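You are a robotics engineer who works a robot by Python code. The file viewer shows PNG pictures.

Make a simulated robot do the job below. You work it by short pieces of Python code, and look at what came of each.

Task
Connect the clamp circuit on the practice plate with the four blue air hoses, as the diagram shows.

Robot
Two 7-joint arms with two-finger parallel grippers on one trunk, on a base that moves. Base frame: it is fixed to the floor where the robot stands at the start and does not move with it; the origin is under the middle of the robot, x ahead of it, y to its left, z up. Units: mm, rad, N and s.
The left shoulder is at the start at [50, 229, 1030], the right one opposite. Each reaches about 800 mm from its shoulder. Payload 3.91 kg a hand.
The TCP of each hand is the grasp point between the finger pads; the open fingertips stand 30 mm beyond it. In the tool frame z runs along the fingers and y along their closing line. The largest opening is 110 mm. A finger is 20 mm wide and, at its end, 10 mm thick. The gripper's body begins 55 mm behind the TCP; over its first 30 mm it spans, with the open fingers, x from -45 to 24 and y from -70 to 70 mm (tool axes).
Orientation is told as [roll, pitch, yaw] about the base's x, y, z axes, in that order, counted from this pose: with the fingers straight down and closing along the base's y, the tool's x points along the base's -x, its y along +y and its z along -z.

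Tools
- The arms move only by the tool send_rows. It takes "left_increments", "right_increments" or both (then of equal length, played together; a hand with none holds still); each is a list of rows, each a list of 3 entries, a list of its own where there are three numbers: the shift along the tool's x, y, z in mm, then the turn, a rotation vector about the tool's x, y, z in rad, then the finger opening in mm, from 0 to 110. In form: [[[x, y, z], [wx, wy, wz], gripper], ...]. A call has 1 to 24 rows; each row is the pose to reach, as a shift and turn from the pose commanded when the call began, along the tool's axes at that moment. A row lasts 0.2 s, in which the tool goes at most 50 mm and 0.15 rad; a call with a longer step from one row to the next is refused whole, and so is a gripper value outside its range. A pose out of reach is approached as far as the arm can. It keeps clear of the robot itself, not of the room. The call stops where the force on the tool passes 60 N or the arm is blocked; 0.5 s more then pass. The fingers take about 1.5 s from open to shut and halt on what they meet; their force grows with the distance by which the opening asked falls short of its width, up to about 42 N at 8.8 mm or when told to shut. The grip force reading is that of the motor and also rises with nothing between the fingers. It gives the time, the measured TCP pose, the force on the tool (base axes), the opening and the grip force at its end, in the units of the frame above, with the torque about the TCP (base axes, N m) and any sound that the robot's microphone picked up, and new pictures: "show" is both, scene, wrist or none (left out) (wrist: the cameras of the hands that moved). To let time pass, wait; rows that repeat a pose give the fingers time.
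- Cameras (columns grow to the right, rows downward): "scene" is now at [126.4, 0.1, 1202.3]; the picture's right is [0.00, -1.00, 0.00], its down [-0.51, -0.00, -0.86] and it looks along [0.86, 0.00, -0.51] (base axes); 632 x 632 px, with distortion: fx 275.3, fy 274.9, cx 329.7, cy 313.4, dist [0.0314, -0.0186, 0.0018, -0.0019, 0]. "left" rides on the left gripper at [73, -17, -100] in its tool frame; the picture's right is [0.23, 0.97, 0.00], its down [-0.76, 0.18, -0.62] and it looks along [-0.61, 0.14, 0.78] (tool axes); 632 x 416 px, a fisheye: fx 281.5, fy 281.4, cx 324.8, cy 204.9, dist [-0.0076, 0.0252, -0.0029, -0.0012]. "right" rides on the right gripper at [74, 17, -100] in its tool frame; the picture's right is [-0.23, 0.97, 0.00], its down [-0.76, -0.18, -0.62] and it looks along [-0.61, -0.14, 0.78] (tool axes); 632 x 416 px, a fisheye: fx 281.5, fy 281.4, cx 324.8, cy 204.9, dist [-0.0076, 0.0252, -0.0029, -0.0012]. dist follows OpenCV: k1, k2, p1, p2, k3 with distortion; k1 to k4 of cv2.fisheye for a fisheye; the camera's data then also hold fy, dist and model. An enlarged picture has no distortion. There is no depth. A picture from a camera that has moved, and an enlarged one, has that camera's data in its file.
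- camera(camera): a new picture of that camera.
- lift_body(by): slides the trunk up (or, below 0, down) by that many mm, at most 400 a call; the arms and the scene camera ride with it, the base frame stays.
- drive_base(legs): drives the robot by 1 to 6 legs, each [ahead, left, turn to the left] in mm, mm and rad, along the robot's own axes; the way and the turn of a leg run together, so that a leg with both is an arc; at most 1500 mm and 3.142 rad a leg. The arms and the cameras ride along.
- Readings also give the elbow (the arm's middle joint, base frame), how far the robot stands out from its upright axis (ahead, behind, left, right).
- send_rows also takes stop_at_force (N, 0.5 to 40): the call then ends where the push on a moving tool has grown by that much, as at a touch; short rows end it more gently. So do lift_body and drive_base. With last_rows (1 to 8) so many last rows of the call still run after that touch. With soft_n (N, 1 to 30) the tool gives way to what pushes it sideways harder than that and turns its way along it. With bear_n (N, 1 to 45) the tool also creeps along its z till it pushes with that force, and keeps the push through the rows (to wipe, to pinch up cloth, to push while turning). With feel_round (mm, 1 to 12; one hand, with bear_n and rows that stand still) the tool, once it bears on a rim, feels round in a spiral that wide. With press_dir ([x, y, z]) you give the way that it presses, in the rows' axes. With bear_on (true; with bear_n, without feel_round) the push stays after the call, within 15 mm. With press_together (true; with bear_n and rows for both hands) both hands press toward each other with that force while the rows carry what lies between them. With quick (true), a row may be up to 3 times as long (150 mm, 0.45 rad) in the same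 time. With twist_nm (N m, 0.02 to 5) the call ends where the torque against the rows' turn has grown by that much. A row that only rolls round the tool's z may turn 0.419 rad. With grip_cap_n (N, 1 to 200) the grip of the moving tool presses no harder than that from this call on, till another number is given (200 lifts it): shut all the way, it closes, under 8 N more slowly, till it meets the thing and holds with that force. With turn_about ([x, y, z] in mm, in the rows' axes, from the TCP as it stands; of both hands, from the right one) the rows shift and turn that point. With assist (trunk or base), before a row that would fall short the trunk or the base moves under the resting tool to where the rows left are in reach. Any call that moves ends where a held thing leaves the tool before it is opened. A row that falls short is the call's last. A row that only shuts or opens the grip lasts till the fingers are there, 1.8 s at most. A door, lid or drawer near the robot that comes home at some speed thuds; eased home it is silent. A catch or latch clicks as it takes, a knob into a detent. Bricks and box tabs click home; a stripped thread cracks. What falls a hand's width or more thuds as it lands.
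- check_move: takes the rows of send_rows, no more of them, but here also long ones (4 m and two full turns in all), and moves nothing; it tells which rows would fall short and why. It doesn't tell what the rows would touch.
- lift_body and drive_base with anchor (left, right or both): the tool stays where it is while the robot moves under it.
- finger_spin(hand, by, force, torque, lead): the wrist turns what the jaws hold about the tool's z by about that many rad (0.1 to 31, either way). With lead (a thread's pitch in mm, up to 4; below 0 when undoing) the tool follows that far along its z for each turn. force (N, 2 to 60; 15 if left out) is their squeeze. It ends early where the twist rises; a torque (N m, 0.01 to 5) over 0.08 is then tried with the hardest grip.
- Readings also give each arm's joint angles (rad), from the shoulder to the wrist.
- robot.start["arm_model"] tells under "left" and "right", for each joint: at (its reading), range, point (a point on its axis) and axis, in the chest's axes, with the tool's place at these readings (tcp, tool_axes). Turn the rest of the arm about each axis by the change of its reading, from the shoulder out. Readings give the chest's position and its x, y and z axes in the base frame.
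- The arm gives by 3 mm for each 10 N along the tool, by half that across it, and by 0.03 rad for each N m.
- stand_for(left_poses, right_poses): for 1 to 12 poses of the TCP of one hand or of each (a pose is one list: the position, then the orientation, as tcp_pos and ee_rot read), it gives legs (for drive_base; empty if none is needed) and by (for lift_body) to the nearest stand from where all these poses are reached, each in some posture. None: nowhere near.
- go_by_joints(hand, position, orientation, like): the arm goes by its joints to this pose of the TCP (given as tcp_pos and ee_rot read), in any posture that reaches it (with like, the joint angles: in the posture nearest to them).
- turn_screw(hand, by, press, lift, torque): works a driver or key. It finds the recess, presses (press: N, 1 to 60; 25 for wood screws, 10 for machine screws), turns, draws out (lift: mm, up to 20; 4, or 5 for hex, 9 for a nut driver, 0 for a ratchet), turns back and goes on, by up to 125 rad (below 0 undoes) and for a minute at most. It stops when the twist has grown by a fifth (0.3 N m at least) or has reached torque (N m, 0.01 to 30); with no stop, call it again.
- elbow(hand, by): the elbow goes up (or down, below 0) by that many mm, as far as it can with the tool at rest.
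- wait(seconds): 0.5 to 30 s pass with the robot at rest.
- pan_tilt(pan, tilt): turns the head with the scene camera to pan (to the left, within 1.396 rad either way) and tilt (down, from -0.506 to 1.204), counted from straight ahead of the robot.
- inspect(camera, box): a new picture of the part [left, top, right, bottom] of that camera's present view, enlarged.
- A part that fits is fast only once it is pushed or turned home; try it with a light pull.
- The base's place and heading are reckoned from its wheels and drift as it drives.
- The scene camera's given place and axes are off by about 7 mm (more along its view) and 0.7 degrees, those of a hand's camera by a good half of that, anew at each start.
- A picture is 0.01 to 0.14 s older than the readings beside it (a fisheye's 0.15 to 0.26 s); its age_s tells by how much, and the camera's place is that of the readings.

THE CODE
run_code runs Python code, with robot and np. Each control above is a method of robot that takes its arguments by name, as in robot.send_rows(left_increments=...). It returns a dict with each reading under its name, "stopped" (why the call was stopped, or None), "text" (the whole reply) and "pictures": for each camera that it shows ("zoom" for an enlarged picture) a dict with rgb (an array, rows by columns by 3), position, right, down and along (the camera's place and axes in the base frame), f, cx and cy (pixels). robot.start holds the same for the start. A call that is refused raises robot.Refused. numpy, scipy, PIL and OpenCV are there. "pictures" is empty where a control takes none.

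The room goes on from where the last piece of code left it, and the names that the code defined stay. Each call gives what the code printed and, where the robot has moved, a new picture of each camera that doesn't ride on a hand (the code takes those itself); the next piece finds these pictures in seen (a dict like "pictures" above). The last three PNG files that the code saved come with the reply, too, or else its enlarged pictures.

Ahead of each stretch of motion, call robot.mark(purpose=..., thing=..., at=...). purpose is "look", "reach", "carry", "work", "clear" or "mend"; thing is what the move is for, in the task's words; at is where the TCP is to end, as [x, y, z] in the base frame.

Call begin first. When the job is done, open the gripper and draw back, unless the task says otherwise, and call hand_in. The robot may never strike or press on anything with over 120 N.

Request:
begin()

```text
The code runs in /workdir/runs/start0.
t: 0.0
left_tcp_pos: [518.8, 302.1, 1036.0]
left_ee_rot: [-0.001, 0.0, 0.0]
left_wrist_force: [-0.7, 0.7, 0.4]
left_torque: [0.02, 0.01, 0.0]
left_gripper_width: 110.2
left_grip_force: 0.0
left_joint angles: [1.841, 0.757, -1.354, 1.276, 1.653, -2.011, 0.557]
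left_elbow: [281.2, 422.6, 1097.5]
right_tcp_pos: [396.7, -125.6, 1015.2]
right_ee_rot: [0.001, 0.0, 0.0]
right_wrist_force: [-1.3, 0.0, 0.5]
right_torque: [0.02, -0.01, 0.01]
right_gripper_width: 109.9
right_grip_force: 0.0
right_joint angles: [1.7, 0.579, -1.148, 1.838, -1.318, 2.011, -1.803]
right_elbow: [316.4, -386.4, 1073.9]
trunk travel left (down, up): [-250.0, 253.0]
robot x, y, heading: [3.2, -2.8, 0.004]
stands out: [566.0, 295.0, 494.0, 451.0]
chest position: [0.9, -1.0, 1030.2]
chest axes: [[1.0, 0.0, 0.0], [0.0, 1.0, 0.0], [0.0, 0.0, 1.0]]
head pan, tilt: [0.0, 0.541]
at 0 s; pictures: scene
```

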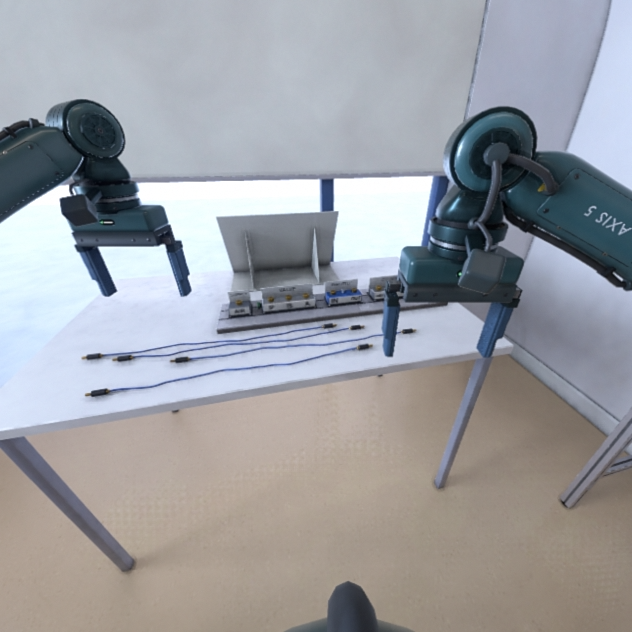

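```python
print(robot.start.keys())
print(robot.start['arm_model'])
from PIL import Image
def save(p,name):
    Image.fromarray(p['rgb']).save(name)
r=robot.inspect(camera='scene',box=[200,190,460,370])
print(r['text'])
save(r['pictures']['zoom'],'a.png')
r=robot.camera(camera='left');save(r['pictures']['left'],'l.png')
print({k:v for k,v in r['pictures']['left'].items() if k!='rgb'})
r=robot.camera(camera='right');save(r['pictures']['right'],'r.png')
print({k:v for k,v in r['pictures']['right'].items() if k!='rgb'})
```

```text
dict_keys(['stopped', 'text', 't', 'left_tcp_pos', 'left_ee_rot', 'left_wrist_force', 'left_torque', 'left_gripper_width', 'left_grip_force', 'left_joint angles', 'left_elbow', 'right_tcp_pos', 'right_ee_rot', 'right_wrist_force', 'right_torque', 'right_gripper_width', 'right_grip_force', 'right_joint angles', 'right_elbow', 'trunk travel left (down, up)', 'robot x, y, heading', 'stands out', 'chest position', 'chest axes', 'head pan, tilt', 'pictures', 'arm_model'])
{'left': {'at': [1.84115, 0.75817, -1.35525, 1.27549, 1.6523, -2.0101, 0.55728], 'range': [[-1.15192, 2.96706], [-0.40143, 2.56563], [-2.56563, 2.56563], [0.03491, 2.51327], [-2.86234, 2.86234], [-2.00713, 2.00713], [-3.00197, 3.00197]], 'point': [[50.0, 164.6, 0.0], [50.0, 229.0, 0.0], [115.1, 293.0, 18.0], [278.7, 428.0, 67.8], [362.4, 399.3, 110.1], [519.1, 301.8, 196.9], [519.1, 301.7, 141.9]], 'axis': [[0.0, -1.0, 0.0], [-0.2671, 0.0, 0.9637], [-0.6997, -0.6876, -0.1939], [0.4027, -0.1553, -0.9021], [-0.7683, 0.4783, -0.4253], [-0.5287, -0.8488, 0.0005], [0.0002, 0.0004, 1.0]], 'slides': [False, False, False, False, False, False, False], 'tcp': [519.1, 301.7, 6.9], 'tool_axes': [[-1.0, -0.0002, 0.0002], [-0.0002, 1.0, -0.0004], [-0.0002, -0.0004, -1.0]]}, 'right': {'at': [1.69908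, 0.58032, -1.14878, 1.83801, -1.31703, 2.00992, -1.80362], 'range': [[-1.15192, 2.96706], [-0.40143, 2.56563], [-2.56563, 2.56563], [0.03491, 2.51327], [-2.86234, 2.86234], [-2.00713, 2.00713], [-3.00197, 3.00197]], 'point': [[50.0, -164.6, 0.0], [50.0, -229.0, 0.0], [127.1, -280.0, 10.0], [316.0, -383.7, 42.6], [354.4, -305.7, 88.0], [397.0, -126.0, 174.7], [397.0, -126.0, 119.7]], 'axis': [[0.0, -1.0, 0.0], [0.128, 0.0, -0.9918], [0.8295, -0.5482, 0.107], [-0.3394, -0.3425, 0.8761], [0.2089, 0.8807, 0.4252], [-0.973, 0.2308, -0.0001], [0.0001, 0.0, -1.0]], 'slides': [False, False, False, False, False, False, False], 'tcp': [397.0, -126.0, -15.3], 'tool_axes': [[-1.0, 0.0002, -0.0001], [0.0002, 1.0, 0.0], [0.0001, 0.0, -1.0]]}}
2.44 times; it has an f, cx and cy of its own
{'position': array([ 445.7,  286. , 1136.9]), 'right': array([-0.2276,  0.9738, -0.    ]), 'down': array([0.7612, 0.178 , 0.6236]), 'along': array([ 0.6073,  0.1419, -0.7817]), 'f': 281.5, 'cx': 324.8, 'cy': 204.9, 'fy': 281.4, 'dist': array([-0.0076,  0.0252, -0.0029, -0.0012]), 'model': 'fisheye', 'age_s': 0.199}
{'position': array([ 323.7, -108.3, 1114.3]), 'right': array([ 2.266e-01,  9.740e-01, -3.000e-04]), 'down': array([ 0.762 , -0.1771,  0.6228]), 'along': array([ 0.6066, -0.1413, -0.7824]), 'f': 281.5, 'cx': 324.8, 'cy': 204.9, 'fy': 281.4, 'dist': array([-0.0076,  0.0252, -0.0029, -0.0012]), 'model': 'fisheye', 'age_s': 0.255}
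at 0 s; pictures: a.png, l.png, r.png
```

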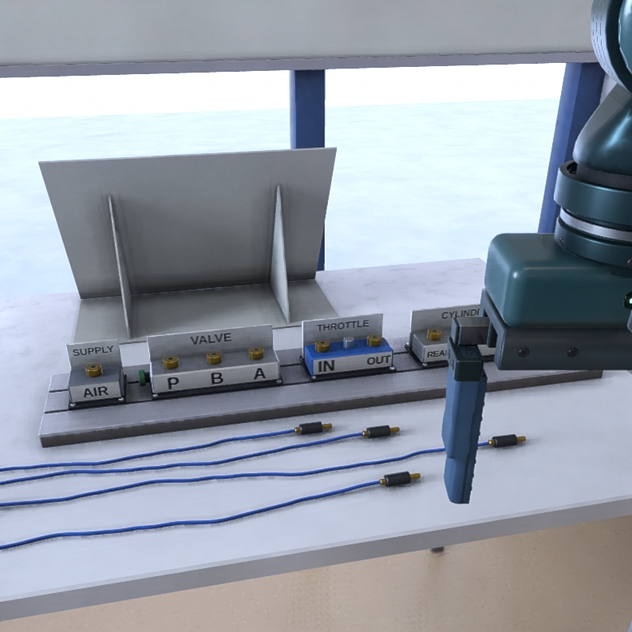

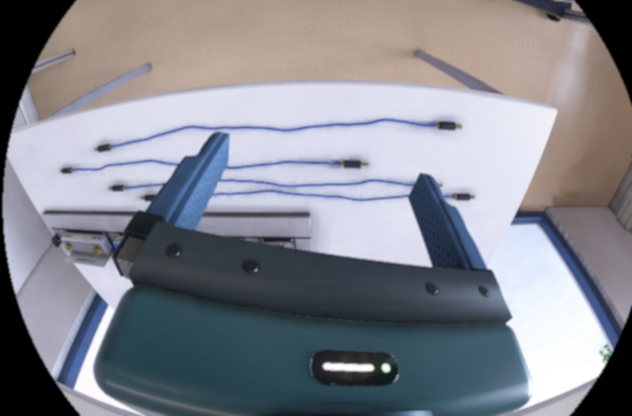

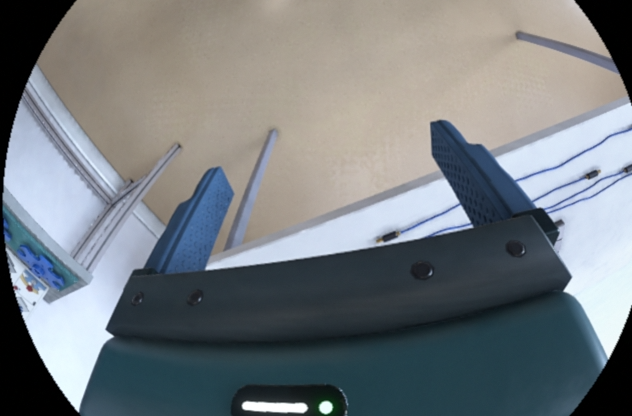

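```python
def zoom(cam,box,name):
    r=robot.inspect(camera=cam,box=box)
    save(r['pictures']['zoom'],name)
    return r['pictures']['zoom']
z1=zoom('scene',[205,200,345,340],'a.png')
z2=zoom('scene',[310,240,450,380],'b.png')
z3=zoom('scene',[60,280,240,440],'c.png')
print({k:v for k,v in z1.items() if k!='rgb'})
print({k:v for k,v in robot.start['pictures']['scene'].items() if k!='rgb'})
```

```text
{'position': array([1.2640e+02, 1.0000e-01, 1.2023e+03]), 'right': array([ 6.e-04, -1.e+00,  0.e+00]), 'down': array([-5.143e-01, -3.000e-04, -8.576e-01]), 'along': array([ 8.576e-01,  5.000e-04, -5.143e-01]), 'f': 1243.4, 'cx': 560.6, 'cy': 511.6, 'age_s': 0.02}
{'position': array([1.2640e+02, 1.0000e-01, 1.2023e+03]), 'right': array([ 6.e-04, -1.e+00,  0.e+00]), 'down': array([-5.143e-01, -3.000e-04, -8.576e-01]), 'along': array([ 8.576e-01,  5.000e-04, -5.143e-01]), 'f': 275.3, 'cx': 329.7, 'cy': 313.4, 'fy': 274.9, 'dist': array([ 0.0314, -0.0186,  0.0018, -0.0019,  0.    ]), 'model': 'radial', 'age_s': 0.02}
at 0 s; pictures: a.png, b.png, c.png
```

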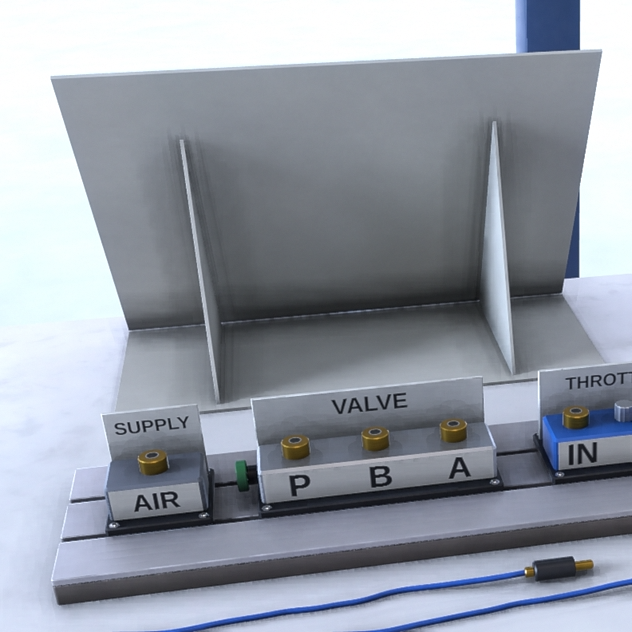

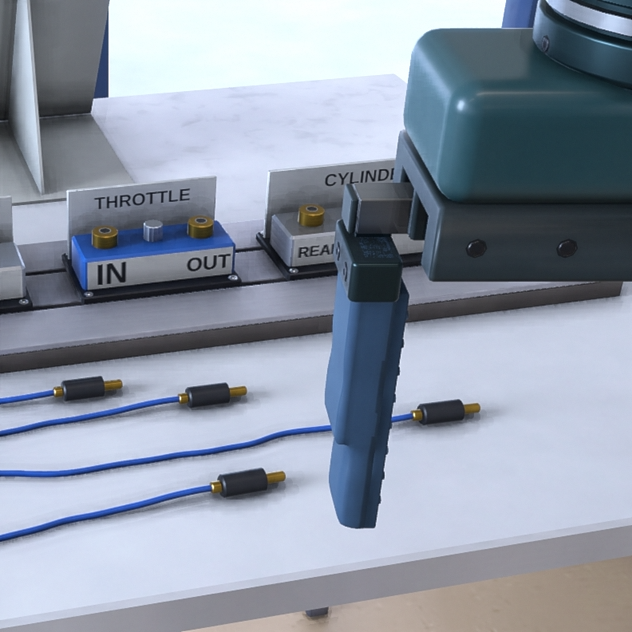

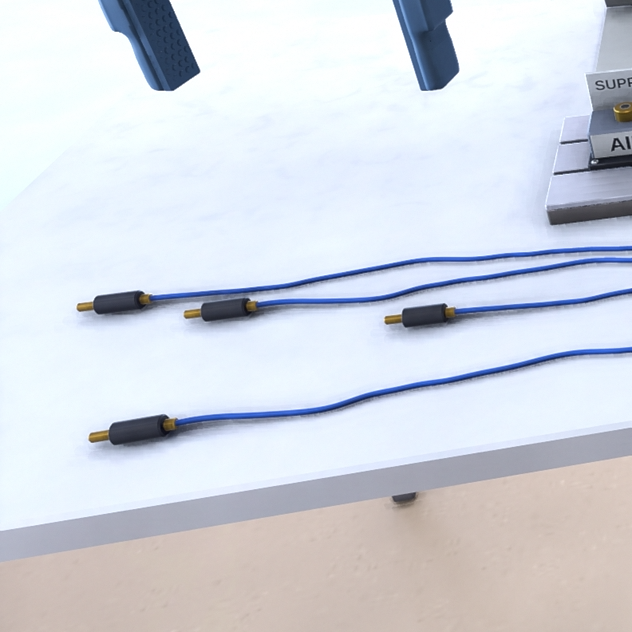

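```python
import cv2
from scipy.spatial.transform import Rotation as Rot
np.set_printoptions(precision=1,suppress=True,linewidth=150)
def ray(p,u,v):
    f=p['f'];fy=p.get('fy',f)
    K=np.array([[f,0,p['cx']],[0,fy,p['cy']],[0,0,1.]])
    pt=np.array([[[u,v]]],float)
    m=p.get('model')
    if m=='fisheye':
        x,y=cv2.fisheye.undistortPoints(pt,K,np.array(p['dist'],float))[0,0]
    elif m=='radial':
        x,y=cv2.undistortPoints(pt,K,np.array(p['dist'],float))[0,0]
    else:
        x,y=(u-p['cx'])/f,(v-p['cy'])/fy
    d=x*np.array(p['right'])+y*np.array(p['down'])+np.array(p['along'])
    return np.array(p['position'],float),d/np.linalg.norm(d)
def proj(p,X):
    d=np.array(X,float)-p['position']
    c=np.array([d@p['right'],d@p['down'],d@p['along']])
    f=p['f'];fy=p.get('fy',f)
    K=np.array([[f,0,p['cx']],[0,fy,p['cy']],[0,0,1.]])
    m=p.get('model')
    if m=='fisheye':
        r=np.hypot(c[0],c[1]);th=np.arctan2(r,c[2]);k=p['dist']
        td=th*(1+k[0]*th**2+k[1]*th**4+k[2]*th**6+k[3]*th**8)
        return np.array([p['cx']+f*td*c[0]/max(r,1e-9),p['cy']+fy*td*c[1]/max(r,1e-9)])
    if m=='radial':
        return cv2.projectPoints(c[None,None],np.zeros(3),np.zeros(3),K,np.array(p['dist'],float))[0][0,0]
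    return np.array([p['cx']+f*c[0]/c[2],p['cy']+fy*c[1]/c[2]])
def tri(*rays):
    A=np.zeros((3,3));b=np.zeros(3)
    for o,d in rays:
        M=np.eye(3)-np.outer(d,d);A+=M;b+=M@o
    X=np.linalg.solve(A,b)
    return X,[float(np.linalg.norm(np.cross(X-o,d))) for o,d in rays]
def onz(p,u,v,z):
    o,d=ray(p,u,v);return o+d*(z-o[2])/d[2]
L0=robot.camera(camera='left')['pictures']['left']
R0=robot.camera(camera='right')['pictures']['right']
S0=robot.start['pictures']['scene']
zl1=zoom('left',[320,100,500,220],'a.png')
zl2=zoom('left',[30,130,210,280],'b.png')
zr1=zoom('right',[360,130,632,300],'c.png')
for a,b in [((136,430),(448,126)),((423,316),(352,164)),((117,302),(463,197))]:
    print(tri(ray(z3,*a),ray(L0,*b)))
```

```text
(array([554.2, 504.1, 745.5]), [5.870177749282815, 5.870177749283077])
(array([664.8, 378.5, 739.6]), [4.964944692690414, 4.964944692690522])
(array([672.1, 599.2, 748.8]), [5.486984315495868, 5.486984315495906])
at 0 s; pictures: a.png, b.png, c.png
```

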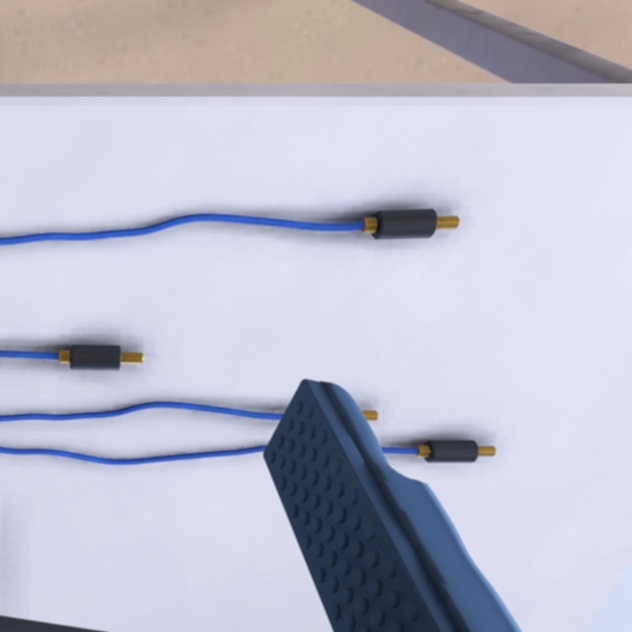

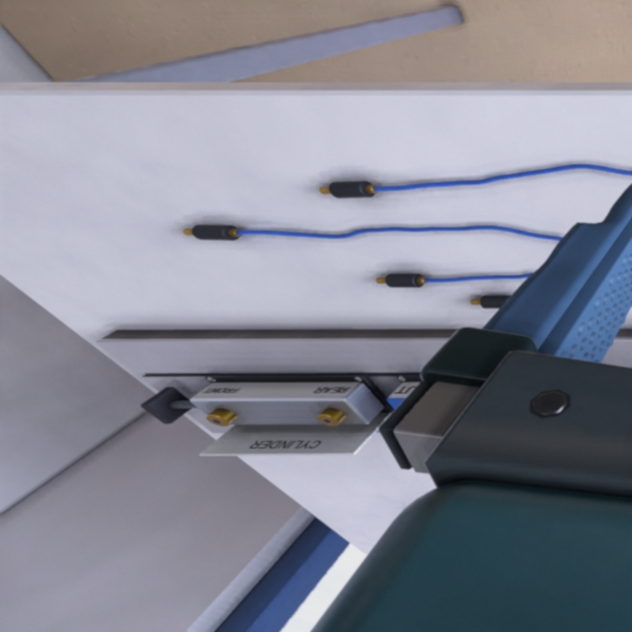

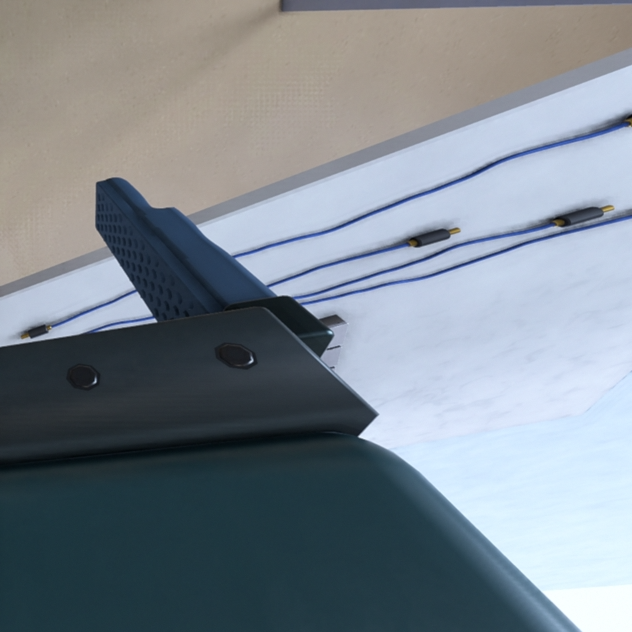

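```python
Z=738
for n,uv in dict(FL=(0,431),FR=(513,345),BR=(398,257),edge2=(300,378),BL=(105,295)).items(): print(n,onz(S0,*uv,Z))
print('table corner L cam',onz(L0,556,109,Z))
for n,uv in dict(plateFLb=(58,603),plateFLt=(53,582),boardbotL=(130,330),boardbotR=(562,293),baseFL=(117,412),baseFR=(604,362)).items(): print(n,onz(z1,*uv,Z),onz(z1,*uv,Z+20))
for n,uv in dict(topL=(52,77),topR=(601,50)).items(): print(n,[onz(z1,*uv,z) for z in (900,930,960,990)])
for n,uv in dict(AIR=(152,457),P=(295,441),B=(375,433),A=(453,425),IN=(574,412)).items(): print(n,[onz(z1,*uv,z) for z in (780,800,820)])
print('REAR',tri(ray(z2,311,210),ray(zl2,332,419)))
for a,b in [((241,483),(351,189)),((440,413),(215,233)),((208,396),(404,280))]:
    print(tri(ray(z2,*a),ray(zl2,*b)))
print('plate FR',tri(ray(z2,620,296),ray(zl2,115,330)))
for a,b in [((136,430),(406,223)),((423,316),(96,357)),((117,302),(453,451))]:
    print(tri(ray(z3,*a),ray(zl1,*b)))
for a,b in [((423,316),(433,238)),((225,310),(583,216))]:
    print(tri(ray(z3,*a),ray(zr1,*b)))
print(tri(ray(z2,241,483),ray(zr1,37,331)))
```

```text
FL [466.  628.1 738. ]
FR [ 733.8 -501.7  738. ]
BR [1447.9 -339.3  738. ]
edge2 [605.   70.1 738. ]
BL [1032.7  816.5  738. ]
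table corner L cam [444.6 714.8 738. ]
plateFLb [785.5 325.6 738. ] [757.1 311.5 758. ]
plateFLt [809.6 337.3 738. ] [780.2 322.7 758. ]
boardbotL [1239.3  414.   738. ] [1191.3  396.2  758. ]
boardbotR [1337.2   -0.6  738. ] [1285.1   -0.6  758. ]
baseFL [1062.7  372.4  738. ] [1022.4  356.3  758. ]
baseFR [1164.8  -38.7  738. ] [1120.1  -37.   758. ]
topL [array([1587.7,  577.3,  900. ]), array([1442.7,  520. ,  930. ]), array([1297.7,  462.7,  960. ]), array([1152.7,  405.5,  990. ])]
topR [array([1744.2,  -49.1,  900. ]), array([1583.7,  -44.2,  930. ]), array([1423.1,  -39.3,  960. ]), array([1262.6,  -34.4,  990. ])]
AIR [array([906.1, 291.7, 780. ]), array([869.1, 277.9, 800. ]), array([832.2, 264.1, 820. ])]
P [array([930.6, 194.3, 780. ]), array([892.5, 185.1, 800. ]), array([854.4, 175.9, 820. ])]
B [array([943.3, 137.6, 780. ]), array([904.6, 131.1, 800. ]), array([865.9, 124.6, 820. ])]
A [array([956.3,  81. , 780. ]), array([917. ,  77.1, 800. ]), array([877.7,  73.3, 820. ])]
IN [array([978.2,  -9.6, 780. ]), array([937.9,  -9.2, 800. ]), array([897.5,  -8.7, 820. ])]
REAR (array([ 988.9, -168.2,  790.8]), [2.402171226954477, 2.4021712269544118])
(array([715.1, -89.1, 741.7]), [2.0906306170088538, 2.090630617008675])
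(array([ 790.5, -226.5,  741.5]), [0.8875892767106259, 0.8875892767105755])
(array([812.5, -77.5, 738.7]), [2.0236027598993775, 2.0236027598991466])
plate FR (array([ 957.3, -405.7,  735.5]), [0.3125647834537444, 0.31256478345344274])
(array([553.6, 503.2, 746.2]), [5.723022202555493, 5.723022202555673])
(array([666.3, 380. , 738.1]), [5.3418495894020745, 5.341849589402376])
(array([672.4, 600.6, 748.4]), [6.242531883822289, 6.242531883822349])
(array([608.3, 333. , 796.5]), [4.006726908656669, 4.006726908656538])
(array([610.4, 457.9, 799.5]), [3.891742071764074, 3.891742071764135])
(array([661. , -79.8, 789.7]), [3.1062520437470975, 3.1062520437467147])
at 0 s; pictures: none, as the robot has not moved
```

```python
robot.mark(purpose='look',thing='room between base and table',at=[518.8,302.1,1036.0])
r=robot.pan_tilt(pan=0,tilt=1.2)
print(r['text'])
S1=r['pictures']['scene']
print({k:v for k,v in S1.items() if k!='rgb'})
```

```text
t: 1.4
left_tcp_pos: [518.8, 302.1, 1036.0]
left_ee_rot: [-0.001, 0.0, 0.0]
left_wrist_force: [0.0, -0.1, 0.4]
left_torque: [-0.01, -0.01, 0.0]
left_gripper_width: 110.2
left_grip_force: 0.1
left_joint angles: [1.841, 0.757, -1.354, 1.276, 1.653, -2.011, 0.557]
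left_elbow: [281.2, 422.6, 1097.5]
right_tcp_pos: [396.7, -125.6, 1015.2]
right_ee_rot: [0.001, 0.0, 0.0]
right_wrist_force: [-0.2, -0.5, 0.3]
right_torque: [-0.02, 0.02, 0.01]
right_gripper_width: 109.9
right_grip_force: 0.1
right_joint angles: [1.7, 0.579, -1.148, 1.838, -1.318, 2.011, -1.803]
right_elbow: [316.4, -386.4, 1073.9]
trunk travel left (down, up): [-250.0, 253.0]
robot x, y, heading: [3.2, -2.8, 0.004]
stands out: [566.0, 295.0, 494.0, 451.0]
chest position: [0.9, -1.0, 1030.2]
chest axes: [[1.0, 0.0, 0.0], [0.0, 1.0, 0.0], [0.0, 0.0, 1.0]]
head pan, tilt: [0.0, 1.197]
{'position': array([  88.4,    0.1, 1149. ]), 'right': array([ 0., -1.,  0.]), 'down': array([-0.9, -0. , -0.4]), 'along': array([ 0.4,  0. , -0.9]), 'f': 275.3, 'cx': 329.7, 'cy': 313.4, 'fy': 274.9, 'dist': array([ 0., -0.,  0., -0.,  0.]), 'model': 'radial', 'age_s': 0.023}
at 1 s; pictures: scene
```

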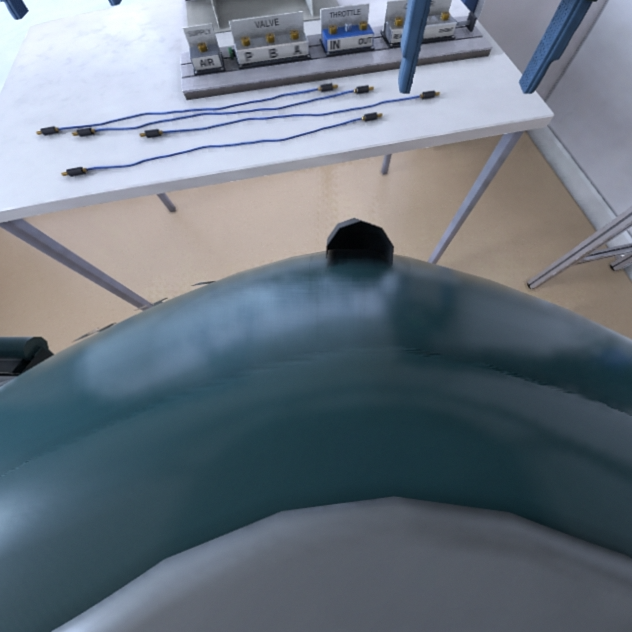

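```python
np.set_printoptions(precision=3,suppress=True,linewidth=150)
from scipy.spatial.transform import Slerp
RD=np.diag([-1.,1,-1])
def rpy2R(r): return Rot.from_euler('xyz',r).as_matrix()@RD
def R2rpy(R): return Rot.from_matrix(R@RD.T).as_euler('xyz')
ST=dict(r)
def upd(r):
    for k,v in r.items():
        if k not in('pictures',): ST[k]=v
    return r
def pose(h): return np.array(ST[h+'_tcp_pos'],float),rpy2R(ST[h+'_ee_rot'])
def torows(h,poses,base=None):
    p0,R0_=base if base is not None else pose(h)
    return [[(R0_.T@(p-p0)).tolist(),Rot.from_matrix(R0_.T@R).as_rotvec().tolist(),float(g)] for p,R,g in poses]
Rz=lambda a:Rot.from_euler('z',a).as_matrix()
Ry=lambda a:Rot.from_euler('y',a).as_matrix()
Rx=lambda a:Rot.from_euler('x',a).as_matrix()
# table direction from both scene pictures
a=[onz(S0,*uv,738) for uv in [(0,431),(300,378),(513,345)]]
b=[onz(S1,*uv,738) for uv in [(0,211),(553,116)]]
print(a,b)
for u,v in[(a[0],a[2]),(b[0],b[1])]: print(np.degrees(np.arctan2(v[0]-u[0],u[1]-v[1])))
zz=zoom('scene',[170,0,500,130],'a.png')
print(tri(ray(S1,74,172),ray(z3,136,430)),tri(ray(S1,372,117),ray(z2,241,483)),tri(ray(S1,430,95),ray(z2,440,413)))
print(tri(ray(S1,74,172),ray(zl1,406,223)),tri(ray(S1,372,117),ray(zl2,351,189)),tri(ray(S1,430,95),ray(zl2,215,233)))
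p,R=pose('left')
Rt=Rz(np.radians(13.3-90))@RD
c=robot.check_move(left_increments=torows('left',[(p+[20,-20,0],Rt,110)]))
print(c['text'])
```

```text
[array([466.025, 628.099, 738.   ]), array([605.02 ,  70.119, 738.   ]), array([ 733.767, -501.687,  738.   ])] [array([455.719, 613.187, 738.   ]), array([ 721.331, -495.599,  738.   ])]
13.332267757031742
13.471469940307653
(array([618.529, 574.38 , 678.216]), [2.9398331560899535, 2.939833156089826]) (array([763.174, -98.797, 706.552]), [1.6574665188686775, 1.65746651886863]) (array([ 831.371, -242.578,  714.116]), [1.8496567729589262, 1.8496567729588012])
(array([555.541, 513.497, 732.953]), [2.680059242272242, 2.6800592422720335]) (array([717.818, -93.406, 735.486]), [0.6985370337392841, 0.6985370337391883]) (array([ 794.126, -232.283,  735.979]), [0.12218714182065983, 0.12218714182049425])
every row is in reach
at 1 s; pictures: scene, a.png
```

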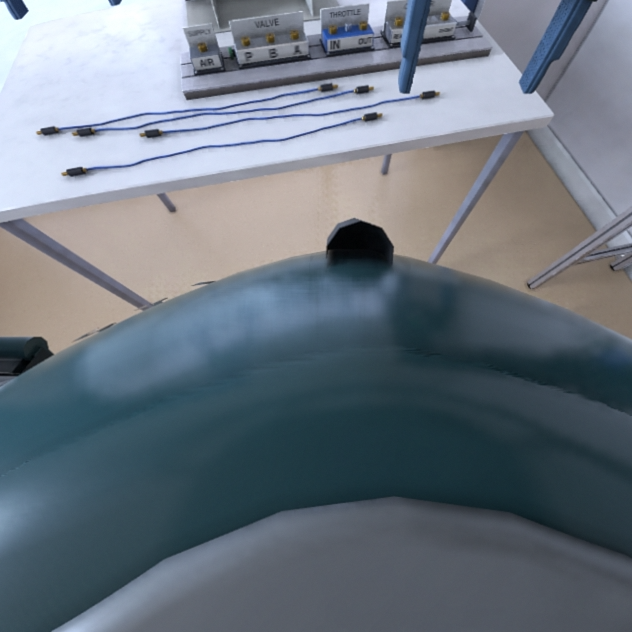

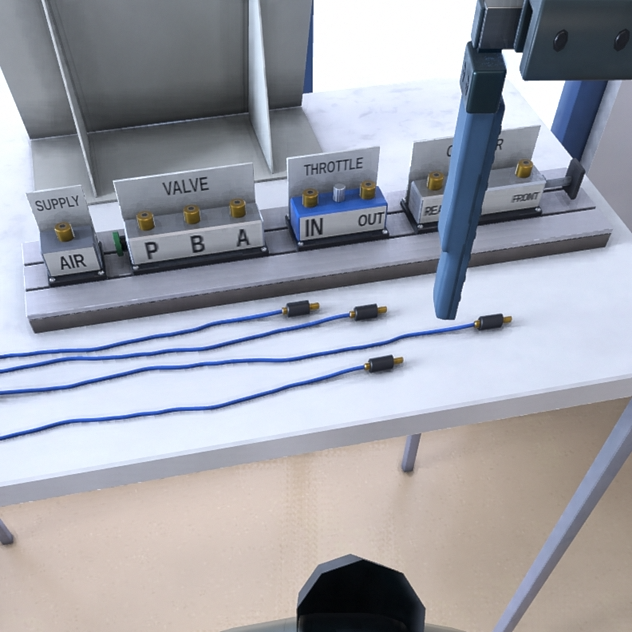

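```python
def plan(h,wps,v=40.,w=0.12,smooth=1.5,start=None,nrows=None):
    """wps: list of (p,R,g[,speed factor]); returns smooth rows of absolute poses"""
    if start is None:
        p0,R0_=pose(h); start=(p0,R0_,G[h])
    P=[np.array(start[0],float)];Q=[start[1]];Gs=[start[2]];T=[0.]
    for wp in wps:
        p,R,g=wp[:3];k=wp[3] if len(wp)>3 else 1.
        p=np.array(p,float)
        dt=max(np.linalg.norm(p-P[-1])/(v*k),Rot.from_matrix(Q[-1].T@R).magnitude()/(w*k),1e-3)
        P.append(p);Q.append(R);Gs.append(g);T.append(T[-1]+dt)
    T=np.array(T);P=np.array(P);sl=Slerp(T,Rot.from_matrix(np.array(Q)))
    tot=T[-1]+smooth;n=nrows or int(np.ceil(tot))
    out=[]
    for i in range(1,n+1):
        t=tot*i/n
        ts=np.clip(np.linspace(t-smooth,t,15),0,T[-1])
        p=np.array([np.interp(ts,T,P[:,j]).mean() for j in range(3)])
        out.append((p,sl(ts).mean().as_matrix(),float(np.clip(np.interp(ts,T,Gs).mean(),0,110))))
    return out
G={'left':110.,'right':110.}
def brief(r,h=None):
    for hh in ([h] if h else ['left','right']):
        print(hh,'pos',r[hh+'_tcp_pos'],'rot',r[hh+'_ee_rot'],'F',r[hh+'_wrist_force'],'T',r[hh+'_torque'],'w',r[hh+'_gripper_width'],'gf',r[hh+'_grip_force'])
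        print('   q',r[hh+'_joint angles'],'elbow',r[hh+'_elbow'])
    print('t',r['t'],'stopped',r['stopped'],'chest',r['chest position'],'base',r['robot x, y, heading'])
    for l in r['text'].split('\n'):
        if l.split(':')[0] not in robot.start and l.strip(): print('   >>',l)
def run(h,poses,base=None,**kw):
    r=None
    for i in range(0,len(poses),24):
        ch=poses[i:i+24]
        r=upd(robot.send_rows(**{h+'_increments':torows(h,ch,base if i==0 else None)},**kw))
        G[h]=ch[-1][2]
        if r['stopped']: break
    return r
def move(h,wps,v=40.,w=0.12,smooth=1.5,**kw):
    r=run(h,plan(h,wps,v,w,smooth),**kw);brief(r,h);return r
def cam(c,name=None):
    p=robot.camera(camera=c)['pictures'][c]
    if name: save(p,name)
    return p
HD=np.radians(13.4)
RT=Rz(HD)
p,R=pose('left')
tgt=np.array([520,300,1090.])
robot.mark(purpose='look',thing='diagram',at=tgt.tolist())
r=move('left',[(tgt,Rz(HD-np.pi/2)@RD,50)])
L1=cam('left','l.png')
```

```text
left pos [521.7, 301.4, 1091.4] rot [-0.003, -0.001, -1.337] F [-1.4, 0.3, -0.5] T [0.0, -0.01, -0.01] w 49.6 gf 0.0
   q [2.169, 0.67, -1.78, 1.114, 1.923, -1.929, -0.878] elbow [260.5, 405.9, 1171.7]
t 4.7 stopped None chest [0.9, -1.0, 1030.0] base [3.2, -2.8, 0.004]
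   >> left joints allow a turn about the tool's z of: [2.094, -4.014]
at 5 s; pictures: scene, l.png
```

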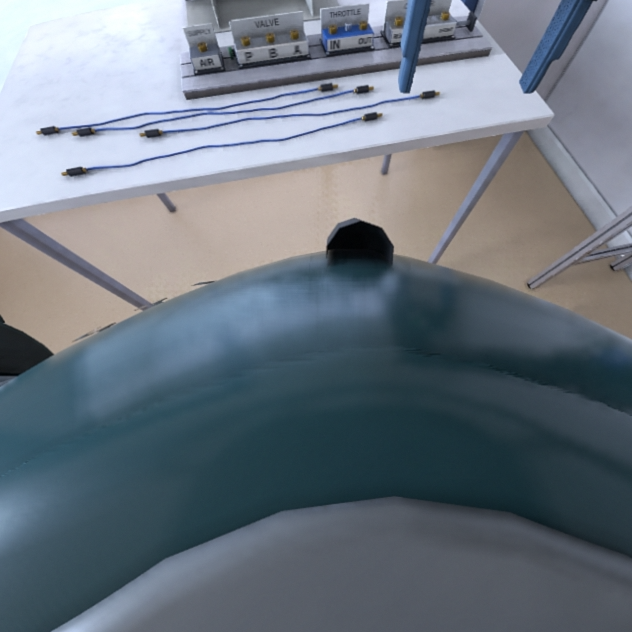

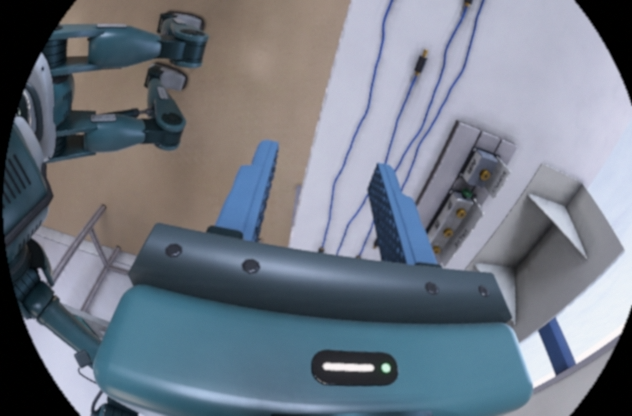

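```python
za=zoom('left',[0,0,230,230],'a.png')
zb=zoom('left',[410,100,632,340],'b.png')
def onplane(p,u,v,n,c):
    o,d=ray(p,u,v);n=np.array(n,float);return o+d*(c-o@n)/(d@n)
for nm,uv,ys in [('kneeL',(207,45),(100,150,200)),('kneeR',(185,125),(-100,-150,-200)),('pelvis',(72,95),(0,50)),('chest',(52,195),(0,50))]:
    print(nm,[onplane(L1,*uv,[0,1,0],y) for y in ys])
print(onz(L1,205,22,0),onz(L1,187,78,0),onz(L1,160,15,0),onz(L1,150,70,0))
print('board topL',tri(ray(z1,52,77),ray(L1,624,250)))
print('board botL',tri(ray(z1,130,330),ray(L1,583,184)))
print('AIR',tri(ray(z1,152,457),ray(L1,486,174)))
print(ST['stands out'])
```

```text
kneeL [array([126.46 , 100.   , 138.664]), array([194.138, 150.   , 335.361]), array([261.816, 200.   , 532.058])]
kneeR [array([ 220.417, -100.   ,  409.595]), array([ 191.749, -150.   ,  326.048]), array([ 163.082, -200.   ,  242.5  ])]
pelvis [array([-59.24 ,   0.   , 633.694]), array([ 15.29 ,  50.   , 709.484])]
chest [array([166.903,   0.   , 934.564]), array([210.656,  50.   , 969.408])]
[ 35.59  157.345   0.   ] [  31.699 -110.76     0.   ] [-185.979  128.669    0.   ] [-169.582 -133.896    0.   ]
board topL (array([1083.418,  379.232, 1001.587]), [2.809910407596491, 2.80991040759684])
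board botL (array([1234.692,  414.426,  736.891]), [3.215240431156038, 3.2152404311560643])
AIR (array([865.261, 280.546, 797.05 ]), [5.440980217883779, 5.440980217883969])
[581.0, 295.0, 471.0, 451.0]
at 5 s; pictures: a.png, b.png
```

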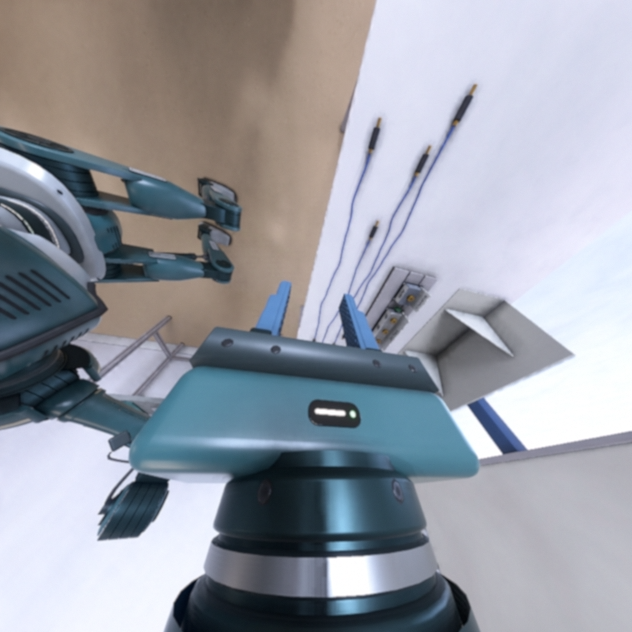

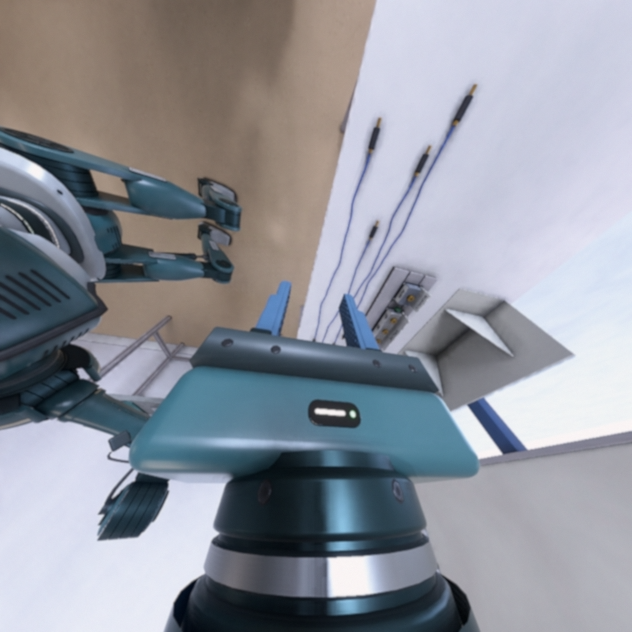

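```python
AM=robot.start['arm_model']
def fk(h,q,full=False):
    m=AM[h];R=np.eye(3);t=np.zeros(3);pts=[]
    for i in range(7):
        a=np.array(m['axis'][i]);a=a/np.linalg.norm(a);pt=np.array(m['point'][i])
        pts.append(R@pt+t)
        Ri=Rot.from_rotvec(a*(q[i]-m['at'][i])).as_matrix()
        t=t+R@(pt-Ri@pt);R=R@Ri
    p=R@np.array(m['tcp'])+t;Rt=R@np.array(m['tool_axes']).T
    return (p,Rt,pts) if full else (p,Rt)
p,R=fk('left',ST['left_joint angles']);print(p+ST['chest position'],R2rpy(R))
from scipy.optimize import least_squares,minimize
def ik(h,p,R,q0,wq=3.):
    lo,hi=np.array(AM[h]['range']).T
    def f(q):
        pp,RR=fk(h,q)
        return np.r_[pp-p,300*Rot.from_matrix(RR.T@R).as_rotvec(),wq*(q-q0)]
    s=least_squares(f,np.clip(q0,lo+.021,hi-.021),bounds=(lo+.02,hi-.02))
    return s.x,np.linalg.norm(s.fun[:6])
CAMP={'left':np.array([73,-17,-100.]),'right':np.array([74,17,-100.])}
CAMR={'left':np.array([[0.2276,0.9738,0],[-0.7612,0.178,-0.6236],[-0.6073,0.1419,0.7817]]),'right':np.array([[-0.2266,0.974,0],[-0.762,-0.1771,-0.6228],[-0.6066,-0.1413,0.7824]])}
def campose(h,p,R):
    d=dict(L0);d.pop('rgb');d['position']=p+R@CAMP[h];d['right'],d['down'],d['along']=[R@v for v in CAMR[h]];return d
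# table frame
chest=np.array([400,-90,1270.])
corn=np.array([[1142,114,1002],[1142,-306,1002],[1297,114,740],[1297,-306,740.]])
bn=np.array([.862,0,.507]);bc=corn.mean(0)
lo,hi=np.array(AM['left']['range']).T
q0=np.array(ST['left_joint angles'])
def cost(q,wq=1.0):
    p,R=fk('left',q);c=campose('left',p+chest,R)
    d=c['position']-bc;ang=np.degrees(np.arcsin(d@bn/np.linalg.norm(d)))
    uv=np.array([proj(c,x) for x in corn])
    pen=np.sum(np.maximum(0,15-uv[:,1])**2+np.maximum(0,uv[:,1]-135)**2+np.maximum(0,110-uv[:,0])**2+np.maximum(0,uv[:,0]-540)**2)*0.01
    return -ang+pen+wq*np.sum((q-q0)**2)
for wq in(0.2,0.6):
    b=list(zip(lo+.1,hi-.1));b[3]=(0.45,2.4)
    s=minimize(cost,np.clip(q0,lo+.1,hi-.1),args=(wq,),bounds=b)
    p,R=fk('left',s.x);c=campose('left',p+chest,R)
    print(s.x,p+chest,np.degrees(R2rpy(R)),c['position'],cost(s.x,0),[proj(c,x).round() for x in corn])
```

```text
[ 521.893  298.582 1091.012] [-0.004 -0.    -1.336]
[ 2.157  0.269 -1.817  0.45   1.793 -1.535 -0.564] [1063.062  174.067 1411.177] [ 21.278 -21.144 -45.771] [ 956.323  208.982 1466.002] -5.893812133833405 [array([251.,  13.]), array([110., 137.]), array([279.,  15.]), array([168.,  96.])]
[ 2.162  0.274 -1.816  0.45   1.793 -1.536 -0.571] [1062.064  176.881 1413.692] [ 21.436 -21.248 -45.997] [ 955.259  212.084 1468.202] -5.889808126573709 [array([250.,  13.]), array([110., 137.]), array([277.,  15.]), array([168.,  96.])]
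at 5 s; pictures: none, as the robot has not moved
```

```python
def cost(q,wq=1.0):
    p,R=fk('left',q);c=campose('left',p+chest,R)
    d=c['position']-bc;ang=np.degrees(np.arcsin(d@bn/np.linalg.norm(d)))
    uv=np.array([proj(c,x) for x in corn])
    pen=np.sum(np.maximum(0,10-uv[:,1])**2+np.maximum(0,uv[:,1]-150)**2+np.maximum(0,100-uv[:,0])**2+np.maximum(0,uv[:,0]-550)**2)*0.01
    return -ang+pen+wq*np.sum((q-q0)**2)
rng=np.random.default_rng(0)
res=[]
for k in range(14):
    qs=q0+rng.normal(0,.5,7);qs[6]=rng.uniform(-2.8,0)
    s=minimize(cost,np.clip(qs,np.array(b)[:,0],np.array(b)[:,1]),args=(0.4,),bounds=b)
    res.append((s.fun,s.x))
for f_,x in sorted(res,key=lambda t:t[0])[:6]:
    p,R=fk('left',x);c=campose('left',p+chest,R)
    print(round(f_,1),x,p+chest,np.degrees(R2rpy(R)),c['position'],round(cost(x,0),1),[proj(c,x).round().tolist() for x in corn])
```

```text
-18.4 [ 1.802  0.111 -1.508  0.45   1.943 -1.152 -2.857] [1119.296  -22.079 1275.96 ] [  33.516   28.343 -173.113] [1139.889   50.303 1375.734] -20.6 [[100.0, 150.0], [365.0, 151.0], [123.0, 76.0], [296.0, 89.0]]
-18.4 [ 1.802  0.111 -1.508  0.45   1.943 -1.152 -2.857] [1119.296  -22.079 1275.962] [  33.516   28.343 -173.113] [1139.888   50.304 1375.736] -20.6 [[100.0, 150.0], [365.0, 151.0], [123.0, 76.0], [296.0, 89.0]]
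-18.4 [ 1.802  0.111 -1.508  0.45   1.943 -1.152 -2.857] [1119.296  -22.079 1275.961] [  33.516   28.343 -173.113] [1139.889   50.303 1375.735] -20.6 [[100.0, 150.0], [365.0, 151.0], [123.0, 76.0], [296.0, 89.0]]
-16.2 [ 1.777  0.128 -1.38   0.644  1.648 -1.24  -2.359] [1094.955  -44.191 1270.416] [  31.669   19.114 -159.836] [1113.2     33.85  1366.304] -17.6 [[99.0, 61.0], [362.0, 149.0], [149.0, 6.0], [313.0, 73.0]]
-6.4 [ 2.178  0.25  -1.834  0.45   1.75  -1.482 -0.647] [1070.258  172.465 1428.445] [ 28.58  -19.638 -52.049] [ 962.012  209.195 1478.959] -6.7 [[222.0, 9.0], [100.0, 152.0], [250.0, 9.0], [152.0, 105.0]]
-6.4 [ 2.178  0.25  -1.834  0.45   1.75  -1.482 -0.647] [1070.259  172.466 1428.443] [ 28.58  -19.638 -52.049] [ 962.013  209.196 1478.957] -6.7 [[222.0, 9.0], [100.0, 152.0], [250.0, 9.0], [152.0, 105.0]]
at 5 s; pictures: none, as the robot has not moved
```

```python
def leg_to(xy,hd):
    x,y,h=ST['robot x, y, heading']
    d=(Rz(h).T@np.array([xy[0]-x,xy[1]-y,0]))[:2];th=hd-h
    if abs(th)<1e-4: return [d[0],d[1],0]
    M=np.array([[np.sin(th),-(1-np.cos(th))],[1-np.cos(th),np.sin(th)]])/th
    a=np.linalg.solve(M,d);return [float(a[0]),float(a[1]),float(th)]
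lookp=RT@np.array([1112,-20,1276.]);lookR=RT@rpy2R(np.radians([33,28,-171]))
robot.mark(purpose='look',thing='diagram',at=lookp.tolist())
r=upd(robot.pan_tilt(pan=0,tilt=0.72))
r=upd(robot.lift_body(by=240));brief(r)
lg=leg_to((RT@np.array([400,-90,0]))[:2],HD);print(lg)
r=upd(robot.drive_base(legs=[lg]));brief(r)
S2=r['pictures']['scene']
L2=cam('left','l.png')
pl=plan('left',[(lookp,lookR,50)])
print(len(pl),robot.check_move(left_increments=torows('left',pl))['text'])
```

```text
left pos [520.0, 299.0, 1330.1] rot [-0.003, 0.001, -1.335] F [0.2, -0.1, 0.9] T [0.01, -0.01, 0.0] w 49.6 gf 0.0
   q [2.178, 0.674, -1.798, 1.122, 1.934, -1.918, -0.876] elbow [260.8, 409.6, 1412.5]
right pos [396.1, -126.7, 1254.9] rot [0.001, -0.002, 0.0] F [-0.6, 0.3, 0.7] T [0.03, -0.02, 0.01] w 109.9 gf 0.1
   q [1.695, 0.579, -1.147, 1.841, -1.321, 2.011, -1.803] elbow [317.4, -388.1, 1312.6]
t 9.2 stopped None chest [-0.4, -0.3, 1271.0] base [3.2, -2.8, 0.004]
[405.7299505992951, -40.46162182941668, 0.22987411976724015]
left pos [843.4, 413.5, 1330.7] rot [-0.004, -0.003, -1.107] F [0.1, -0.2, 0.4] T [0.0, 0.03, -0.03] w 49.6 gf 0.0
   q [2.18, 0.668, -1.798, 1.115, 1.936, -1.922, -0.878] elbow [568.0, 461.4, 1411.8]
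right pos [819.4, -28.3, 1255.3] rot [0.001, -0.002, 0.23] F [-0.2, 0.4, -0.4] T [0.03, -0.02, 0.0] w 109.9 gf 0.1
   q [1.698, 0.579, -1.145, 1.838, -1.318, 2.014, -1.803] elbow [801.4, -297.6, 1311.0]
t 11.8 stopped None chest [405.7, 4.7, 1270.1] base [405.4, 6.9, 0.227]
18 every row is in reach
at 12 s; pictures: scene, l.png
```

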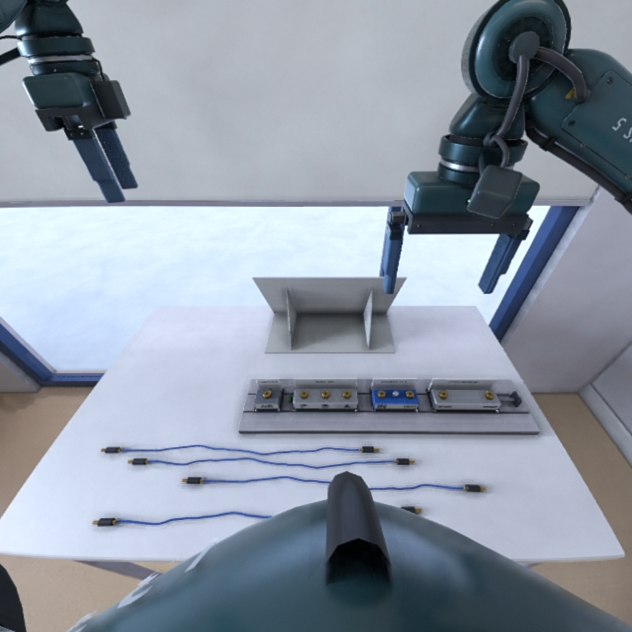

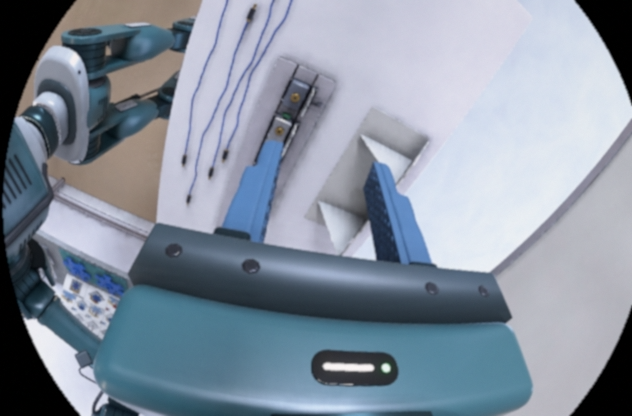

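```python
S2a=zoom('scene',[235,335,385,485],'s2a.png')
S2b=zoom('scene',[360,345,530,515],'s2b.png')
S2c=zoom('scene',[80,410,220,550],'s2c.png')
robot.mark(purpose='look',thing='diagram',at=lookp.tolist())
r=run('left',pl);brief(r,'left')
L3=cam('left','l.png')
uv=np.array([proj(L3,RT@x) for x in corn]);print(uv)
x0,y0=uv.min(0)-15;x1,y1=uv.max(0)+15
D0=zoom('left',[int(max(x0,0)),int(max(y0,0)),int(x1),int(y1)],'d.png')
```

```text
left pos [1089.2, 236.6, 1276.6] rot [0.573, 0.488, -2.753] F [0.0, 0.1, 0.6] T [0.0, 0.04, 0.02] w 49.6 gf 0.2
   q [1.787, 0.138, -1.433, 0.513, 1.819, -1.159, -2.763] elbow [690.4, 330.2, 1338.3]
t 16.1 stopped None chest [406.3, 4.5, 1268.5] base [402.9, 3.8, 0.231]
   >> left joints allow a turn about the tool's z of: [0.175, -5.76]
[[103.291 139.705]
 [367.467 153.486]
 [130.014  69.645]
 [301.53   90.54 ]]
at 16 s; pictures: scene, s2c.png, l.png, d.png
```

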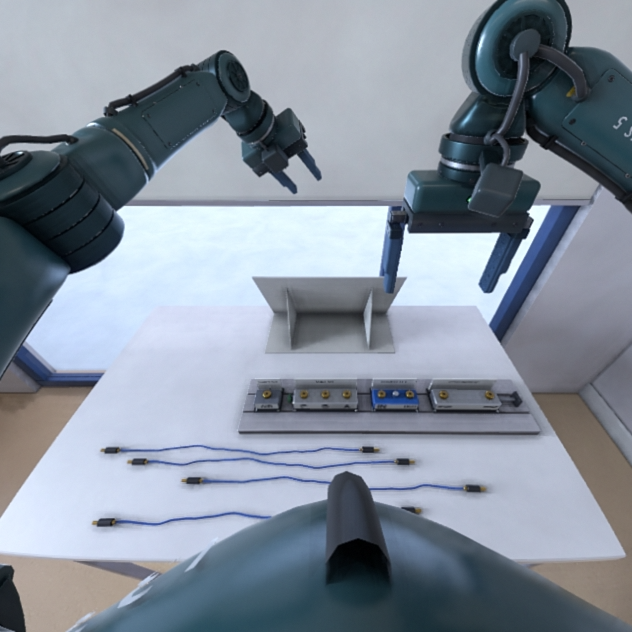

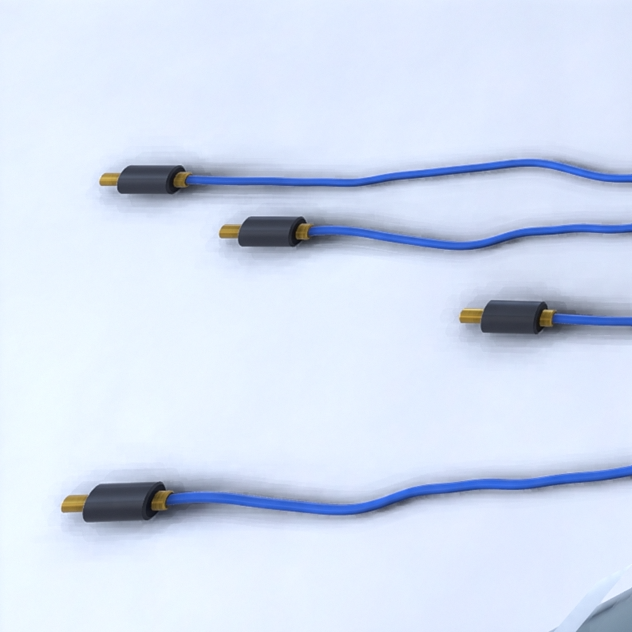

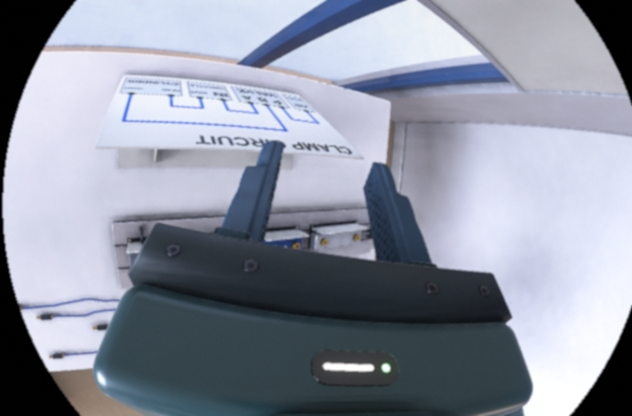

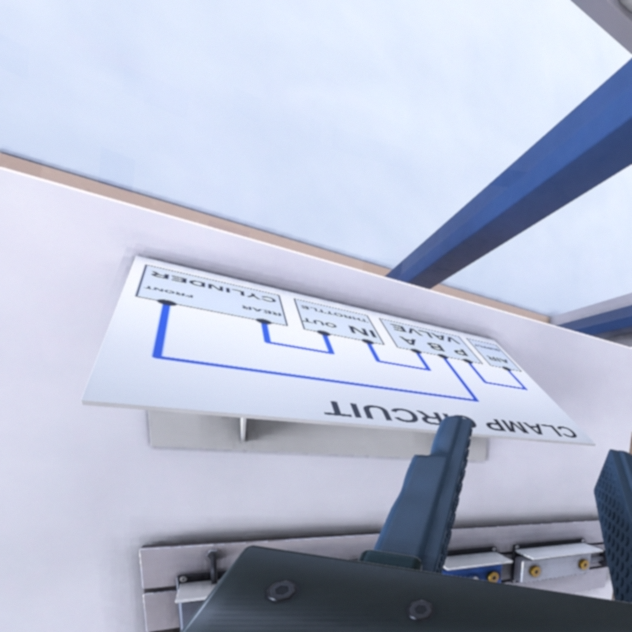

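```python
D1=zoom('left',[110,45,230,165],'d1.png')
D2=zoom('left',[215,55,335,175],'d2.png')
def rect(ps,O,U,V,w,h,s=2):
    xs,ys=np.meshgrid(np.arange(int(w*s))/s,np.arange(int(h*s))/s)
    X=O+xs[...,None]*U+ys[...,None]*V
    out=np.zeros(X.shape,np.uint8)
    for p in ps:
        d=X-p['position'];z=d@p['along']
        u=(p['cx']+p['f']*(d@p['right'])/z).astype(np.float32);v=(p['cy']+p['f']*(d@p['down'])/z).astype(np.float32)
        H,W=p['rgb'].shape[:2];m=(u>0)&(v>0)&(u<W-1)&(v<H-1)
        out[m]=cv2.remap(p['rgb'],u,v,cv2.INTER_CUBIC)[m]
    return out
O=RT@np.array([1142,-326,1002.]);U=RT@np.array([0,1.,0]);V=RT@np.array([.507,0,-.862])
Image.fromarray(rect([D0,D1,D2],O-30*V,U,V,460,370)).save('rect.png')
# plate views from up here, for mapping
L3a=robot.inspect(camera='left',box=[260,190,380,290])['pictures']['zoom']
L3b=robot.inspect(camera='left',box=[20,280,130,380])['pictures']['zoom']
```

```text
at 16 s; pictures: d1.png, d2.png, rect.png
```

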